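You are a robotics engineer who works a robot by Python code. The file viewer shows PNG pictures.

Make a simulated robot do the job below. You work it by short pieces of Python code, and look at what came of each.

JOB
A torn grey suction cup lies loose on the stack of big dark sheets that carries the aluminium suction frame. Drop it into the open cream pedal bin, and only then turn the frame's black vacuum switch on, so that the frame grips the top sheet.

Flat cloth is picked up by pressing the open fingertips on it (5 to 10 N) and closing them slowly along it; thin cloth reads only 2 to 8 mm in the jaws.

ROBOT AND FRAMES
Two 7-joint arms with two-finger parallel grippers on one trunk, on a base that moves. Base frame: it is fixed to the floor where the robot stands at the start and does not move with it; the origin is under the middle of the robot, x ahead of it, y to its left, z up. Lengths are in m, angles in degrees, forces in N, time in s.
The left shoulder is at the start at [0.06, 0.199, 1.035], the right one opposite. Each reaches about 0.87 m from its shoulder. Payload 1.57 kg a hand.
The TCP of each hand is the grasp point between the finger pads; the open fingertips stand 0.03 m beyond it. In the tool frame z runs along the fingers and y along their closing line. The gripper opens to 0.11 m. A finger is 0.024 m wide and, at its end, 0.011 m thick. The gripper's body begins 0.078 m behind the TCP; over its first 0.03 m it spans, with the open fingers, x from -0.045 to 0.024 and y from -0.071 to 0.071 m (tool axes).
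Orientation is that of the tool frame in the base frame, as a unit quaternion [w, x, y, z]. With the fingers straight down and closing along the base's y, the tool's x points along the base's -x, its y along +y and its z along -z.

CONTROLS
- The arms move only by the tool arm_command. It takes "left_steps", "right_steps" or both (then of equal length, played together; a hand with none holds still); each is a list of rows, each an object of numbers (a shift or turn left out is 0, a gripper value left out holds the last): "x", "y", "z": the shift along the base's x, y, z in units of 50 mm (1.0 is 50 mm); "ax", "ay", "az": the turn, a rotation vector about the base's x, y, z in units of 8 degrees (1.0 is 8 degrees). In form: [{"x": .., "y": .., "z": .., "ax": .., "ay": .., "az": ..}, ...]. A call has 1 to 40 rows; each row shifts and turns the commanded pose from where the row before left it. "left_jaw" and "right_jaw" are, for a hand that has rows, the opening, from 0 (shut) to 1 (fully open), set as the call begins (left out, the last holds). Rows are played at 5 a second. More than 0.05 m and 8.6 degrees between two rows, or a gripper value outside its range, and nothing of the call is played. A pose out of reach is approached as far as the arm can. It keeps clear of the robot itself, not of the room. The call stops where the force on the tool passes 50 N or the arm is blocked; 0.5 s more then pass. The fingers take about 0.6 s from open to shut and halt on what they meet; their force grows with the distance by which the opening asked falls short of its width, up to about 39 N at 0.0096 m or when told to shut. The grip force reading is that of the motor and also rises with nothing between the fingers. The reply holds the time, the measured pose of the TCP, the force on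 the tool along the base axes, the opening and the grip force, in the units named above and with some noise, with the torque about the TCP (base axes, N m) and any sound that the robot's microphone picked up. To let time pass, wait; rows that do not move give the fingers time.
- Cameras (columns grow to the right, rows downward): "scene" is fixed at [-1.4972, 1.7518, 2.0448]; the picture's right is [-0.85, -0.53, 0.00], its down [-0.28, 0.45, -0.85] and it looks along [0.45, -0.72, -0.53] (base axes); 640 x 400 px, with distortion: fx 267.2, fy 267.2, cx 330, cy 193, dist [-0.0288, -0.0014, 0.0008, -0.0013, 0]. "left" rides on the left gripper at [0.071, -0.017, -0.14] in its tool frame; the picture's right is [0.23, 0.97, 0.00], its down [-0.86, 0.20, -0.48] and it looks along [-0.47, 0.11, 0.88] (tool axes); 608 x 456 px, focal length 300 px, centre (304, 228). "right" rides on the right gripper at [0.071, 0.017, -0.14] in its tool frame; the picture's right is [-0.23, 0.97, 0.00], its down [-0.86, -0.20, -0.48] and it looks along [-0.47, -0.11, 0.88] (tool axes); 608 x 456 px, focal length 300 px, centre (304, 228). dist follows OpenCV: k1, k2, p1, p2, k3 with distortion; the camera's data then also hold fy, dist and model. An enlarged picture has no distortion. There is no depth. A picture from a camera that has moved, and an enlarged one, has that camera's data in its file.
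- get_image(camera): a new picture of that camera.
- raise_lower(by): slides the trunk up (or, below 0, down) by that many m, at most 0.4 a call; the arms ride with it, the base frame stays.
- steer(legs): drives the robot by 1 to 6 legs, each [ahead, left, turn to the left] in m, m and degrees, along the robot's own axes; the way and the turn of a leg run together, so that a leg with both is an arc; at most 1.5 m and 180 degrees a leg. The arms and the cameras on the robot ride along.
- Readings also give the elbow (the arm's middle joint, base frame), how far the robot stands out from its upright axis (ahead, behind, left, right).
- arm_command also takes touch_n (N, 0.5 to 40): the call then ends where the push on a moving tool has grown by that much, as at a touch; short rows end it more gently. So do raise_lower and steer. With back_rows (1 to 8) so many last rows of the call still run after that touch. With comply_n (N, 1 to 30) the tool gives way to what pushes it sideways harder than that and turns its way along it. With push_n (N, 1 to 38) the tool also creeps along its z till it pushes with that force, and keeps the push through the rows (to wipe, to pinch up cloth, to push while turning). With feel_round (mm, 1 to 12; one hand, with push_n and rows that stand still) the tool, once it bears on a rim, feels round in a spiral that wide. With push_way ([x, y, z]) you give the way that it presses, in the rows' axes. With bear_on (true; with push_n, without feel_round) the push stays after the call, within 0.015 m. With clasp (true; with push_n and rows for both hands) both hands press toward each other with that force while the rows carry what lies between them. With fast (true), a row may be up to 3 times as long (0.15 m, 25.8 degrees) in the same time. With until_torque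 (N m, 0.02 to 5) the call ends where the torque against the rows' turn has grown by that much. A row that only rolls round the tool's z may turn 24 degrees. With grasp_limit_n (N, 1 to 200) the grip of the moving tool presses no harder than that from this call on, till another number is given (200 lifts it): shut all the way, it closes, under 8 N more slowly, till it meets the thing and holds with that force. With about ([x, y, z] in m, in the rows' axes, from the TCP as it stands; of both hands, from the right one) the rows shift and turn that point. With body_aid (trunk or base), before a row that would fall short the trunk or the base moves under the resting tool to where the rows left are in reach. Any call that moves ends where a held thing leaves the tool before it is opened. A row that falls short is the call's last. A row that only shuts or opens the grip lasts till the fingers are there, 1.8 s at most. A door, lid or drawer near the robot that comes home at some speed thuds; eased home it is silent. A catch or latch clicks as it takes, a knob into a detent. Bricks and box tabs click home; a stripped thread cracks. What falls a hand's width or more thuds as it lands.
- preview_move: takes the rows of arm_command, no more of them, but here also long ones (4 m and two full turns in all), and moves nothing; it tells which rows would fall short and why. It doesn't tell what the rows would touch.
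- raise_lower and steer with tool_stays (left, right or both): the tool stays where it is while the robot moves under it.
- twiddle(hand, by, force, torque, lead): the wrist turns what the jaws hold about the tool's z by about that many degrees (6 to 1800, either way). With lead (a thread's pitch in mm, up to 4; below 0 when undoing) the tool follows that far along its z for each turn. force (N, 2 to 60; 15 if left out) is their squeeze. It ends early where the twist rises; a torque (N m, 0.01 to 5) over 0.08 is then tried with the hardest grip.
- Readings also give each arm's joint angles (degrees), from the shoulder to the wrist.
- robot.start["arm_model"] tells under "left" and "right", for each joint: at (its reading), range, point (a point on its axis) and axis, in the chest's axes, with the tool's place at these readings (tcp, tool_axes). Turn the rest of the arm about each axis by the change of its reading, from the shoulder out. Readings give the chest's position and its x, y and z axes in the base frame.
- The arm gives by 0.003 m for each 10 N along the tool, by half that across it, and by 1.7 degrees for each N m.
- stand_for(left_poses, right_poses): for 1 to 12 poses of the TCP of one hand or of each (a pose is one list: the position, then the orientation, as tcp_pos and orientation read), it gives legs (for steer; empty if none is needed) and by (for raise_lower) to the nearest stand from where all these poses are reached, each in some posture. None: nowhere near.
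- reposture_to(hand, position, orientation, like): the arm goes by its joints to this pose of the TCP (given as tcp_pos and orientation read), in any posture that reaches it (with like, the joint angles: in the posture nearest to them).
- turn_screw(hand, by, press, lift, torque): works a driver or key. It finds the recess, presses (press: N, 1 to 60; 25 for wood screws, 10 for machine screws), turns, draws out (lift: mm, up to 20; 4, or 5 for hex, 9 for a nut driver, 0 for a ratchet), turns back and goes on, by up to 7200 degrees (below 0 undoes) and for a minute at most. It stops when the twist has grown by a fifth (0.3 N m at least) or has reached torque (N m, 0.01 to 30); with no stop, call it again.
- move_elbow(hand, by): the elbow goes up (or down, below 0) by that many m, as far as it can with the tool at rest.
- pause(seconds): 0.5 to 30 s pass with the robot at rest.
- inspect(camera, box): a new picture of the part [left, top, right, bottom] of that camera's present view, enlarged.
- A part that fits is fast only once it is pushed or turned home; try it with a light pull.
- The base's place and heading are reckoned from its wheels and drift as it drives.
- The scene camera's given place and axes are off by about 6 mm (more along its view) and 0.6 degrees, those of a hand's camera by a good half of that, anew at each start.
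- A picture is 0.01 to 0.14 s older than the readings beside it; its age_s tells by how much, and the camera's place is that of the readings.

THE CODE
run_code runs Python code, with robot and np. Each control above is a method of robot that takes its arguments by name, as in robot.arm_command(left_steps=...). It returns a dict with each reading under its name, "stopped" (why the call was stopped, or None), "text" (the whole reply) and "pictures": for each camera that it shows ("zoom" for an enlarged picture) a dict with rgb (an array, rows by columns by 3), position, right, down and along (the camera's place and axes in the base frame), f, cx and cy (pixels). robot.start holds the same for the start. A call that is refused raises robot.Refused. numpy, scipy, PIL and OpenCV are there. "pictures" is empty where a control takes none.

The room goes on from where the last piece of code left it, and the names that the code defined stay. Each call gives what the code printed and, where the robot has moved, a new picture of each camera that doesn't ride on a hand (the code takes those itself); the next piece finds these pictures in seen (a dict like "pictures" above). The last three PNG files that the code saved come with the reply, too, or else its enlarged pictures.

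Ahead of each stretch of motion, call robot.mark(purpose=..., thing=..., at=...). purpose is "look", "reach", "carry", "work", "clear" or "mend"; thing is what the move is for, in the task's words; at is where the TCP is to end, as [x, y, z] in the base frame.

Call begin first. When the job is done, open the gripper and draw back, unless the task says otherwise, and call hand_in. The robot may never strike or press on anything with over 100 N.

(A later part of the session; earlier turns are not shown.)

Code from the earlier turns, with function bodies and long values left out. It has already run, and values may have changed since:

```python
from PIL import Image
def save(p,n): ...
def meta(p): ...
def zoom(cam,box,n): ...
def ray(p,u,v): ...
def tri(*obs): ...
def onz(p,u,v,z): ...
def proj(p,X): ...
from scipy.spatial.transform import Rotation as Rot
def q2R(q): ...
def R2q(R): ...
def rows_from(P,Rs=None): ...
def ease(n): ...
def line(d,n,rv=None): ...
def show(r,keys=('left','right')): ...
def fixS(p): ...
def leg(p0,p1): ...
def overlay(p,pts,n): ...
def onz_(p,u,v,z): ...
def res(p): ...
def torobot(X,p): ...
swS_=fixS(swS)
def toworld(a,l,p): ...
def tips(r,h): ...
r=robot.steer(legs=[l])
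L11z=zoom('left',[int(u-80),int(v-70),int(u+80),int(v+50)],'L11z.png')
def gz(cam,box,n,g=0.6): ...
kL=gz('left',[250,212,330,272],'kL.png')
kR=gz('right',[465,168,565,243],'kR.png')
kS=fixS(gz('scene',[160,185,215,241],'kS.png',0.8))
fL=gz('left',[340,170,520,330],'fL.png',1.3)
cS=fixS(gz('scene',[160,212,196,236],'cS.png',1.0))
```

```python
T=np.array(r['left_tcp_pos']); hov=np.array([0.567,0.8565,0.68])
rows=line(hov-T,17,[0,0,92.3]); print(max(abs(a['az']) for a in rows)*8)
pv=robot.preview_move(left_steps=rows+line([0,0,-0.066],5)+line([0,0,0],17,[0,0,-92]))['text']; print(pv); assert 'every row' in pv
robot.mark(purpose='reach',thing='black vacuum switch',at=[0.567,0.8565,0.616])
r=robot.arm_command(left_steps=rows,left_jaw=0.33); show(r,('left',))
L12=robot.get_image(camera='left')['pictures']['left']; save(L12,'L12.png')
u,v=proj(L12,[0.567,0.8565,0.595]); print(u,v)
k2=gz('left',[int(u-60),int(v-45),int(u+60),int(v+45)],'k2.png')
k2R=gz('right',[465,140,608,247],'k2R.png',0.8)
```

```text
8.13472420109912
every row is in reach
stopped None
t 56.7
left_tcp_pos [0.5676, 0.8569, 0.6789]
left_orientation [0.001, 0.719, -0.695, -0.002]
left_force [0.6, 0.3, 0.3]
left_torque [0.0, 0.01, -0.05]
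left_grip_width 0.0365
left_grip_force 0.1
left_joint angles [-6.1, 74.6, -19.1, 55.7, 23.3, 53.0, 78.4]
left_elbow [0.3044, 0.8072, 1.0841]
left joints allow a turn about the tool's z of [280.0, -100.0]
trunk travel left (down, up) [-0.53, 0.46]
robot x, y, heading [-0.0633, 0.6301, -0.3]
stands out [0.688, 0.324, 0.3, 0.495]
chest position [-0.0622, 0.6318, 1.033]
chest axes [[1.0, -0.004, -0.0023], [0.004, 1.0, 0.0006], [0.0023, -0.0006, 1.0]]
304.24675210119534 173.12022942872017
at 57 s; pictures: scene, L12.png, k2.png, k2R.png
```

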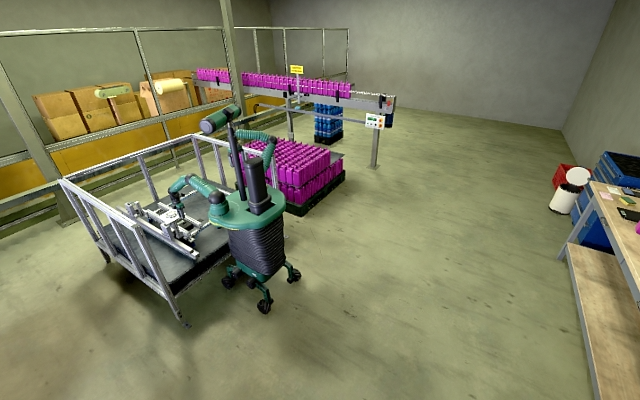

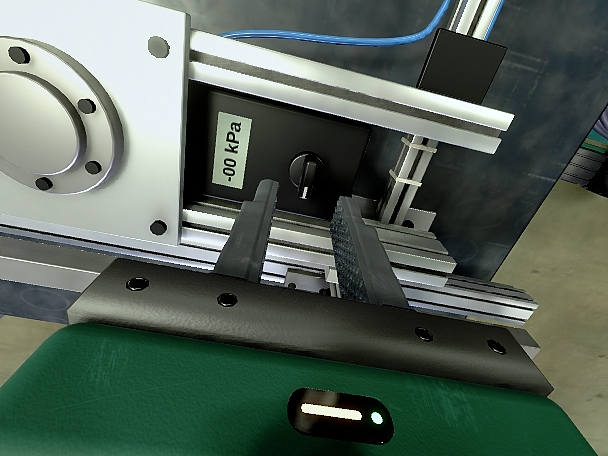

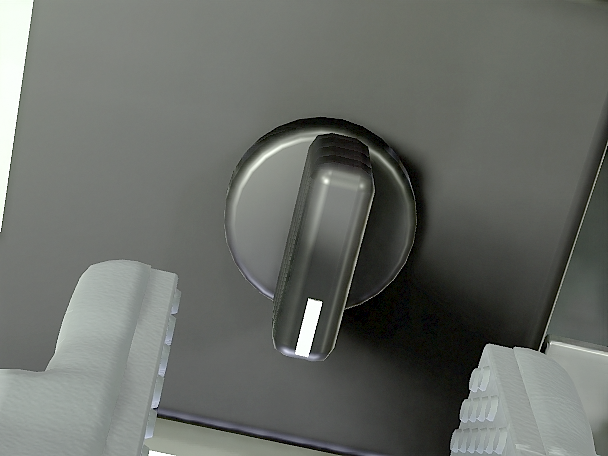

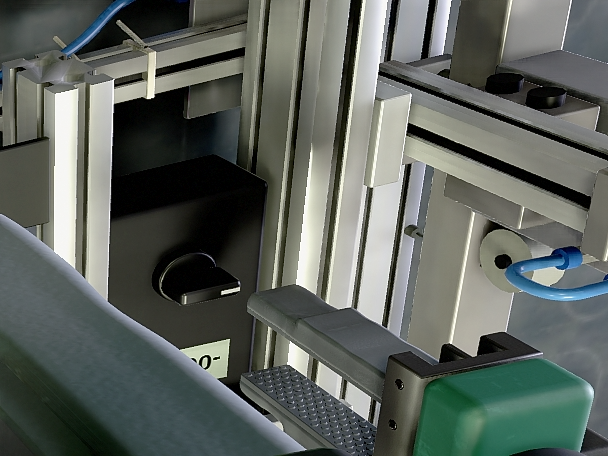

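```python
r12=r
print('pointer',tri((k2,309,328),(kL,350,325)),tri((k2,309,328),(kR,330,245)))
print('top centre',tri((k2,323,265),(kL,301,314)),tri((k2,323,265),(kR,302,250)))
for z in (0.575,0.58,0.585): print('collar',z,onz(k2,320,222,z))
print('bar',onz(k2,343,171,0.603),onz(k2,302,360,0.603))
T=np.array(r['left_tcp_pos']);Rt=q2R(r['left_orientation']);w=r['left_grip_width']/2
print('yaw',Rt.apply([0,1,0]))
for sx in (0.012,0.01,0,-0.01):
    print(sx,[proj(k2,T+Rt.apply([sx,s*w,0.03])).round(1) for s in(-1,1)],[proj(k2R,T+Rt.apply([sx,s*w,0.03])).round(1) for s in(-1,1)])
print('axis',[proj(k2,T+Rt.apply([0,0,d])).round(1) for d in(0.03,0.076,0.099)])
```

```text
pointer (array([0.564 , 0.8655, 0.611 ]), [0.0003, 0.0003]) (array([0.564 , 0.8662, 0.6069]), [0.0012, 0.0012])
top centre (array([0.5644, 0.8563, 0.6096]), [0.0002, 0.0002]) (array([0.5645, 0.8566, 0.6057]), [0.0012, 0.0012])
collar 0.575 [0.5631 0.8611 0.575 ]
collar 0.58 [0.5636 0.8596 0.58  ]
collar 0.585 [0.5641 0.858  0.585 ]
bar [0.5647 0.8442 0.603 ] [0.5628 0.8743 0.603 ]
yaw [-0.99941499 -0.03393931  0.00421804]
0.012 [array([174.4, 248.3]), array([475.5, 314.7])] [array([237.9, 368.8]), array([243.1, 308.8])]
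0.01 [array([171.3, 264.3]), array([470.9, 329.9])] [array([241.9, 367.9]), array([247.2, 307.9])]
0 [array([155.8, 341.6]), array([448.3, 404. ])] [array([261.9, 363.6]), array([267.8, 303.3])]
-0.01 [array([141.1, 415.1]), array([426.8, 474.4])] [array([282. , 359.2]), array([288.4, 298.7])]
axis [array([303.6, 373.1]), array([302.9, 248.4]), array([302.7, 201.5])]
at 57 s; pictures: none, as the robot has not moved
```

```python
def fixL(p,du=10/1519,dv=10/1519):
    q=dict(p); w=np.array(p['right'])*dv-np.array(p['down'])*du
    Rr=Rot.from_rotvec(w)
    for k in('right','down','along'): q[k]=Rr.apply(np.array(p[k]))
    return q
for dv in (0,5,10,14):
    a,b=fixL(k2,dv=dv/1519),fixL(kL,dv=dv/1519)
    print(dv,proj(a,T+Rt.apply([0.01,-w,0.03])).round(),'top',tri((a,323,265),(b,301,314)),'with R',tri((a,323,265),(kR,302,250)),'box',tri((a,530,385),(b,530,330))[0], 'collar',onz(a,320,222,0.582))
```

```text
0 [181. 264.] top (array([0.5655, 0.8549, 0.6102]), [0.0017, 0.0017]) with R (array([0.5657, 0.8577, 0.6038]), [0.0011, 0.0011]) box [0.5386 0.8749 0.632 ] collar [0.5653 0.8594 0.582 ]
5 [181. 270.] top (array([0.5654, 0.8549, 0.6078]), [0.0018, 0.0018]) with R (array([0.5657, 0.8573, 0.6038]), [0.0007, 0.0007]) box [0.5383 0.8749 0.6302] collar [0.5656 0.8585 0.582 ]
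10 [181. 275.] top (array([0.5653, 0.8549, 0.6055]), [0.0018, 0.0018]) with R (array([0.5658, 0.8569, 0.6038]), [0.0003, 0.0003]) box [0.5381 0.8749 0.6283] collar [0.5658 0.8577 0.582 ]
14 [182. 279.] top (array([0.5653, 0.8548, 0.6036]), [0.0019, 0.0019]) with R (array([0.5658, 0.8566, 0.6038]), [0.0, 0.0]) box [0.5379 0.8749 0.6268] collar [0.566  0.8571 0.582 ]
at 57 s; pictures: none, as the robot has not moved
```

```python
robot.mark(purpose='reach',thing='black vacuum switch',at=[0.5657,0.8565,0.619])
r=robot.arm_command(left_steps=line([-0.0013,-0.0003,-0.060],5)); show(r,('left',))
L13=robot.get_image(camera='left')['pictures']['left']; save(L13,'L13.png')
k3=gz('left',[234,160,374,265],'k3.png')
k3R=gz('right',[465,140,608,247],'k3R.png',0.8)
```

```text
stopped None
t 58.0
left_tcp_pos [0.5668, 0.8562, 0.6208]
left_orientation [0.003, 0.721, -0.693, 0.001]
left_force [0.2, 0.1, 0.1]
left_torque [-0.03, -0.02, 0.02]
left_grip_width 0.0365
left_grip_force 0.1
left_joint angles [-4.7, 83.3, -18.1, 48.9, 24.1, 50.5, 79.3]
left_elbow [0.3077, 0.8161, 1.0421]
left joints allow a turn about the tool's z of [280.0, -100.0]
trunk travel left (down, up) [-0.53, 0.46]
robot x, y, heading [-0.0633, 0.6301, -0.3]
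stands out [0.687, 0.324, 0.3, 0.495]
chest position [-0.0622, 0.6318, 1.033]
chest axes [[1.0, -0.004, -0.0024], [0.004, 1.0, 0.0006], [0.0024, -0.0006, 1.0]]
at 58 s; pictures: scene, L13.png, k3.png, k3R.png
```

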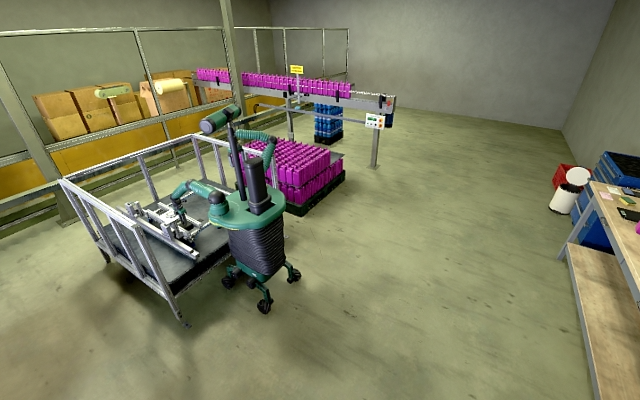

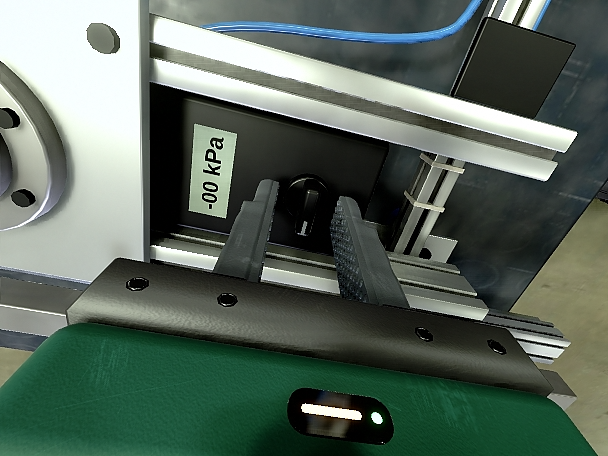

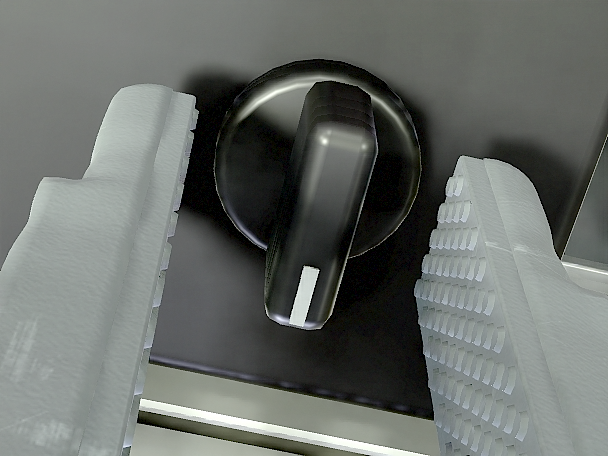

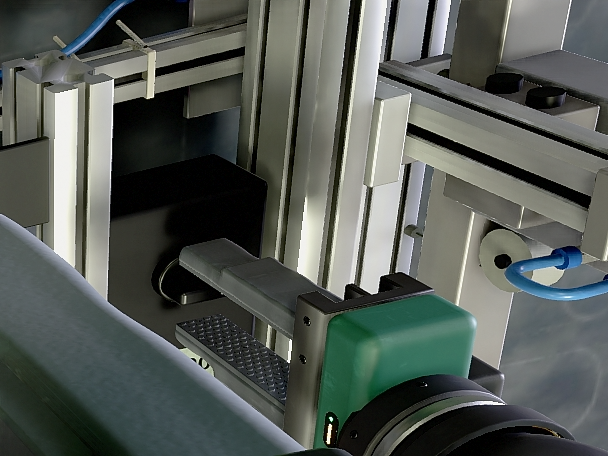

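```python
robot.mark(purpose='work',thing='black vacuum switch',at=[0.5657,0.8565,0.619])
r=robot.arm_command(left_steps=[{}],left_jaw=0.0,grasp_limit_n=25); show(r,('left',))
assert r['stopped'] is None and 0.004<r['left_grip_width']<0.014 and np.linalg.norm(r['left_force'])<15
r=robot.arm_command(left_steps=[{'az':-3/8}]*30,until_torque=0.4); show(r,('left',))
print('yaw',np.degrees(np.arctan2(*q2R(r['left_orientation']).apply([-1,0,0])[[1,0]])))
L14=robot.get_image(camera='left')['pictures']['left']; save(L14,'L14.png')
k4=gz('left',[214,150,394,285],'k4.png')
k4R=gz('right',[465,140,608,247],'k4R.png',0.8)
```

```text
stopped None
t 59.6
left_tcp_pos [0.565, 0.8558, 0.6207]
left_orientation [0.001, 0.72, -0.694, -0.002]
left_force [-3.5, -0.4, 1.7]
left_mean force [-1.81, -0.29, 0.69]
left_torque [0.01, 0.0, -0.07]
left_grip_width 0.0099
left_grip_force 22.2
left_joint angles [-4.9, 83.5, -18.3, 48.7, 23.8, 50.8, 79.4]
left_elbow [0.3083, 0.8134, 1.0347]
left joints allow a turn about the tool's z of [280.0, -100.0]
trunk travel left (down, up) [-0.53, 0.46]
robot x, y, heading [-0.0634, 0.63, -0.3]
stands out [0.687, 0.324, 0.3, 0.495]
chest position [-0.062, 0.6333, 1.0334]
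chest axes [[1.0, -0.004, -0.0015], [0.004, 1.0, 0.0008], [0.0015, -0.0008, 1.0]]
stopped None
t 66.0
left_tcp_pos [0.5672, 0.8556, 0.6211]
left_orientation [-0.002, -0.018, 1.0, 0.002]
left_force [-2.1, 0.8, -0.5]
left_torque [-0.08, -0.09, 0.02]
left_grip_width 0.0099
left_grip_force 23.1
left_joint angles [1.5, 82.2, -2.9, 48.9, 3.6, 48.9, -1.9]
left_elbow [0.3087, 0.8381, 1.0405]
left joints allow a turn about the tool's z of [190.0, -190.0]
trunk travel left (down, up) [-0.53, 0.46]
robot x, y, heading [-0.0633, 0.6301, -0.3]
stands out [0.676, 0.324, 0.3, 0.494]
chest position [-0.0616, 0.6338, 1.0334]
chest axes [[1.0, -0.004, -0.002], [0.004, 1.0, 0.0003], [0.002, -0.0003, 1.0]]
heard click
yaw 2.0628832605887015
at 66 s; pictures: scene, L14.png, k4.png, k4R.png
```

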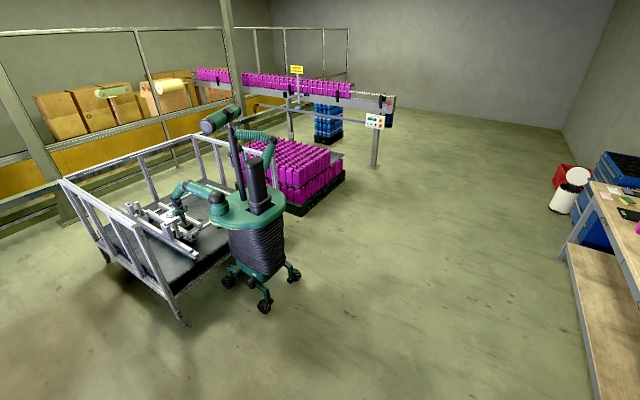

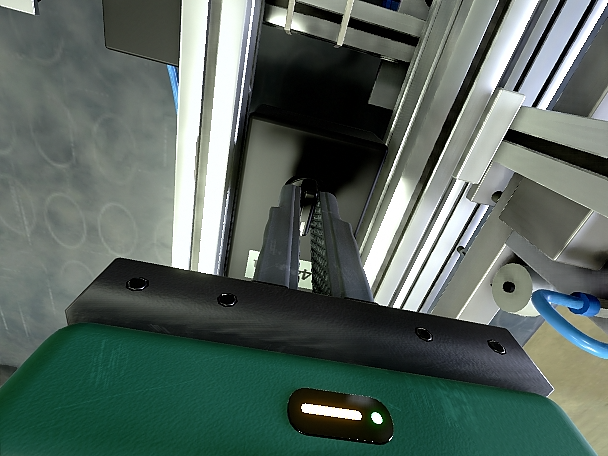

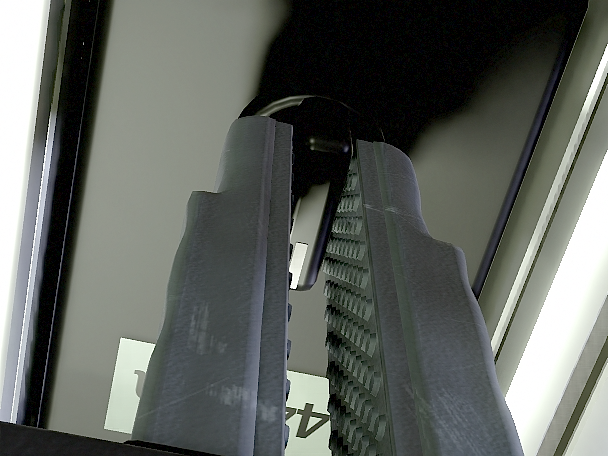

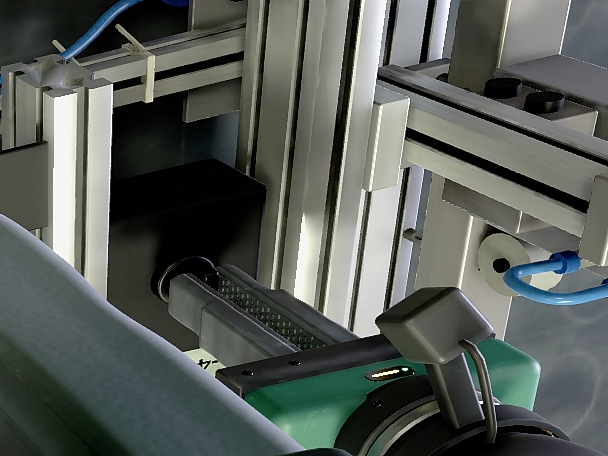

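```python
robot.mark(purpose='clear',thing='black vacuum switch',at=[0.44,0.85,0.84])
r=robot.arm_command(left_steps=[{}],left_jaw=0.33); print(r['stopped'],r['left_grip_width'],r['left_force'],r.get('heard'))
assert r['left_grip_width']>0.028
r=robot.arm_command(left_steps=line([-0.005,0,0.09],5)); print(r['stopped'],r['left_force'],r.get('heard'))
assert r['stopped'] is None
L15=robot.get_image(camera='left')['pictures']['left']; save(L15,'L15.png')
r=robot.arm_command(left_steps=line(np.array([0.44,0.85,0.84])-np.array(r['left_tcp_pos']),7),left_jaw=1.0); show(r)
k5=gz('left',[214,160,374,280],'k5.png',0.8)
sw2=zoom('scene',[90,150,290,300],'sw2.png')
```

```text
None 0.0358 [-0.7, -0.4, -1.6] None
None [0.9, 0.5, 0.1] None
stopped None
t 70.1
left_tcp_pos [0.4411, 0.8506, 0.8401]
left_orientation [0.001, -0.019, 1.0, 0.001]
left_force [-0.5, -0.1, 0.1]
left_torque [-0.01, 0.02, 0.02]
left_grip_width 0.11
left_grip_force 0.1
left_joint angles [0.2, 32.7, -3.4, 101.7, 2.6, 45.5, -2.5]
left_elbow [0.1947, 0.8318, 1.2774]
right_tcp_pos [0.2361, 0.4284, 1.1027]
right_orientation [0.0, 0.001, 1.0, 0.001]
right_force [0.0, -0.5, 0.0]
right_torque [0.02, 0.01, 0.0]
right_grip_width 0.1101
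right_grip_force 0.1
right_joint angles [89.2, 49.0, 134.0, 115.1, -33.7, 101.4, 49.0]
right_elbow [0.0214, 0.217, 1.2576]
left joints allow a turn about the tool's z of [220.0, -180.0]
trunk travel left (down, up) [-0.53, 0.46]
robot x, y, heading [-0.0634, 0.6301, -0.3]
stands out [0.551, 0.324, 0.3, 0.494]
chest position [-0.0634, 0.6328, 1.0346]
chest axes [[1.0, -0.004, -0.0019], [0.004, 1.0, 0.0006], [0.0019, -0.0006, 1.0]]
at 70 s; pictures: scene, L15.png, k5.png, sw2.png
```

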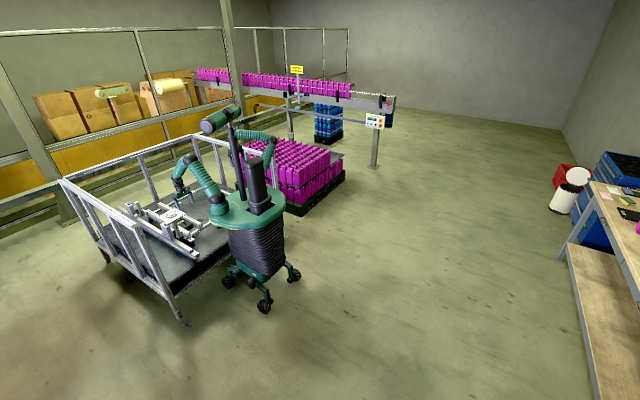

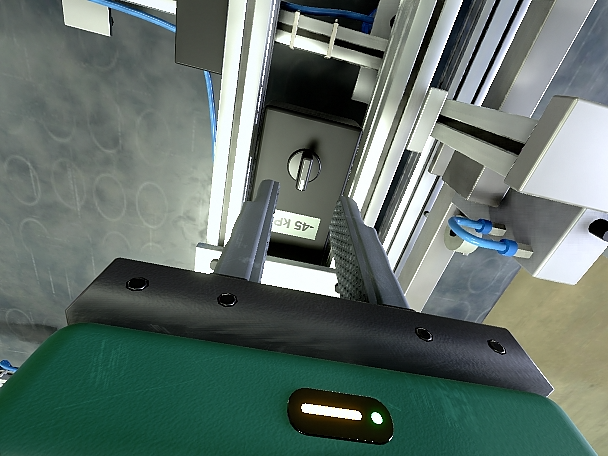

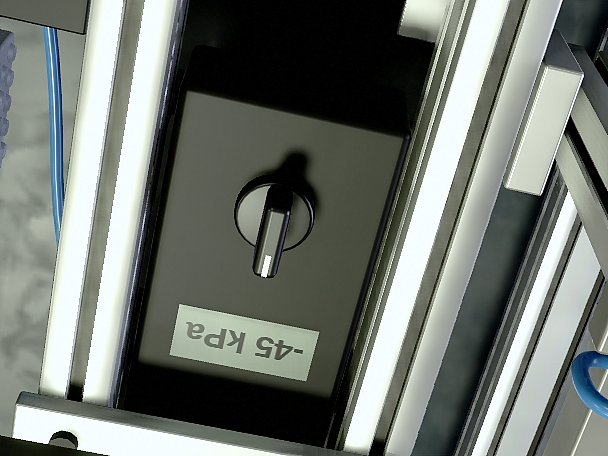

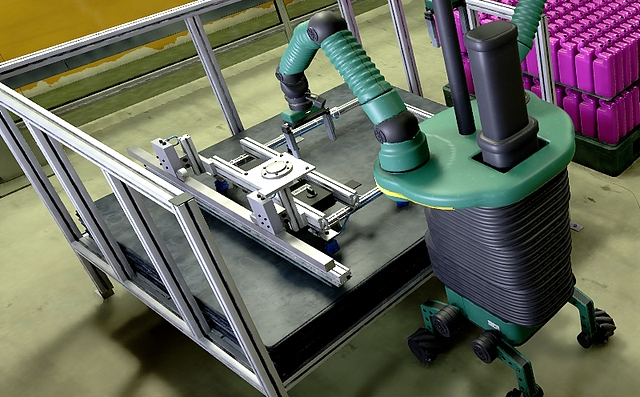

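```python
r=robot.pause(seconds=2); print(r.get('heard'))
k6=gz('left',[214,160,374,280],'k6.png',0.8)
zb2=zoom('scene',[540,160,600,220],'zb2.png')
R16=robot.get_image(camera='right')['pictures']['right']; save(R16,'R16.png')
```

```text
None
at 72 s; pictures: scene, k6.png, zb2.png, R16.png
```

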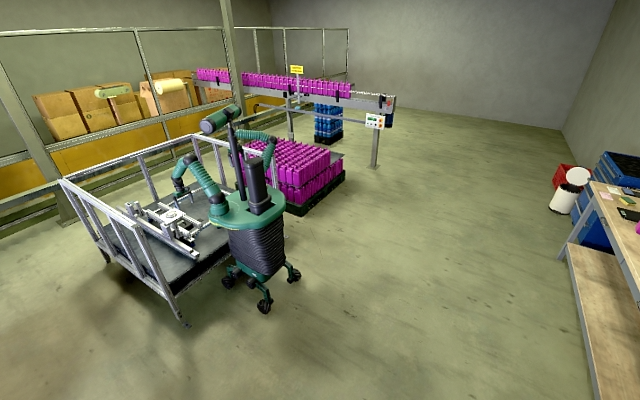

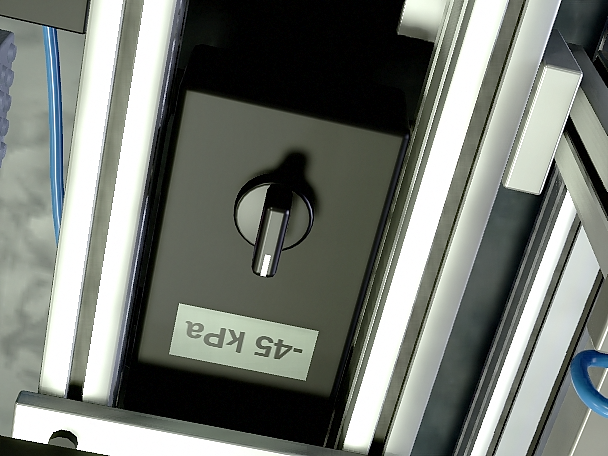

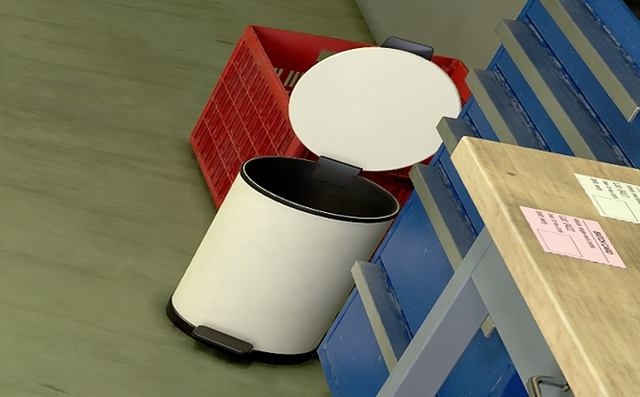

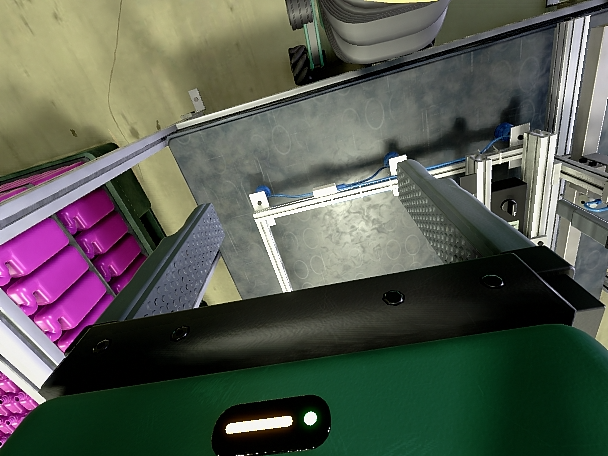

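Request:
hand_in()

```text
Handed in.
```

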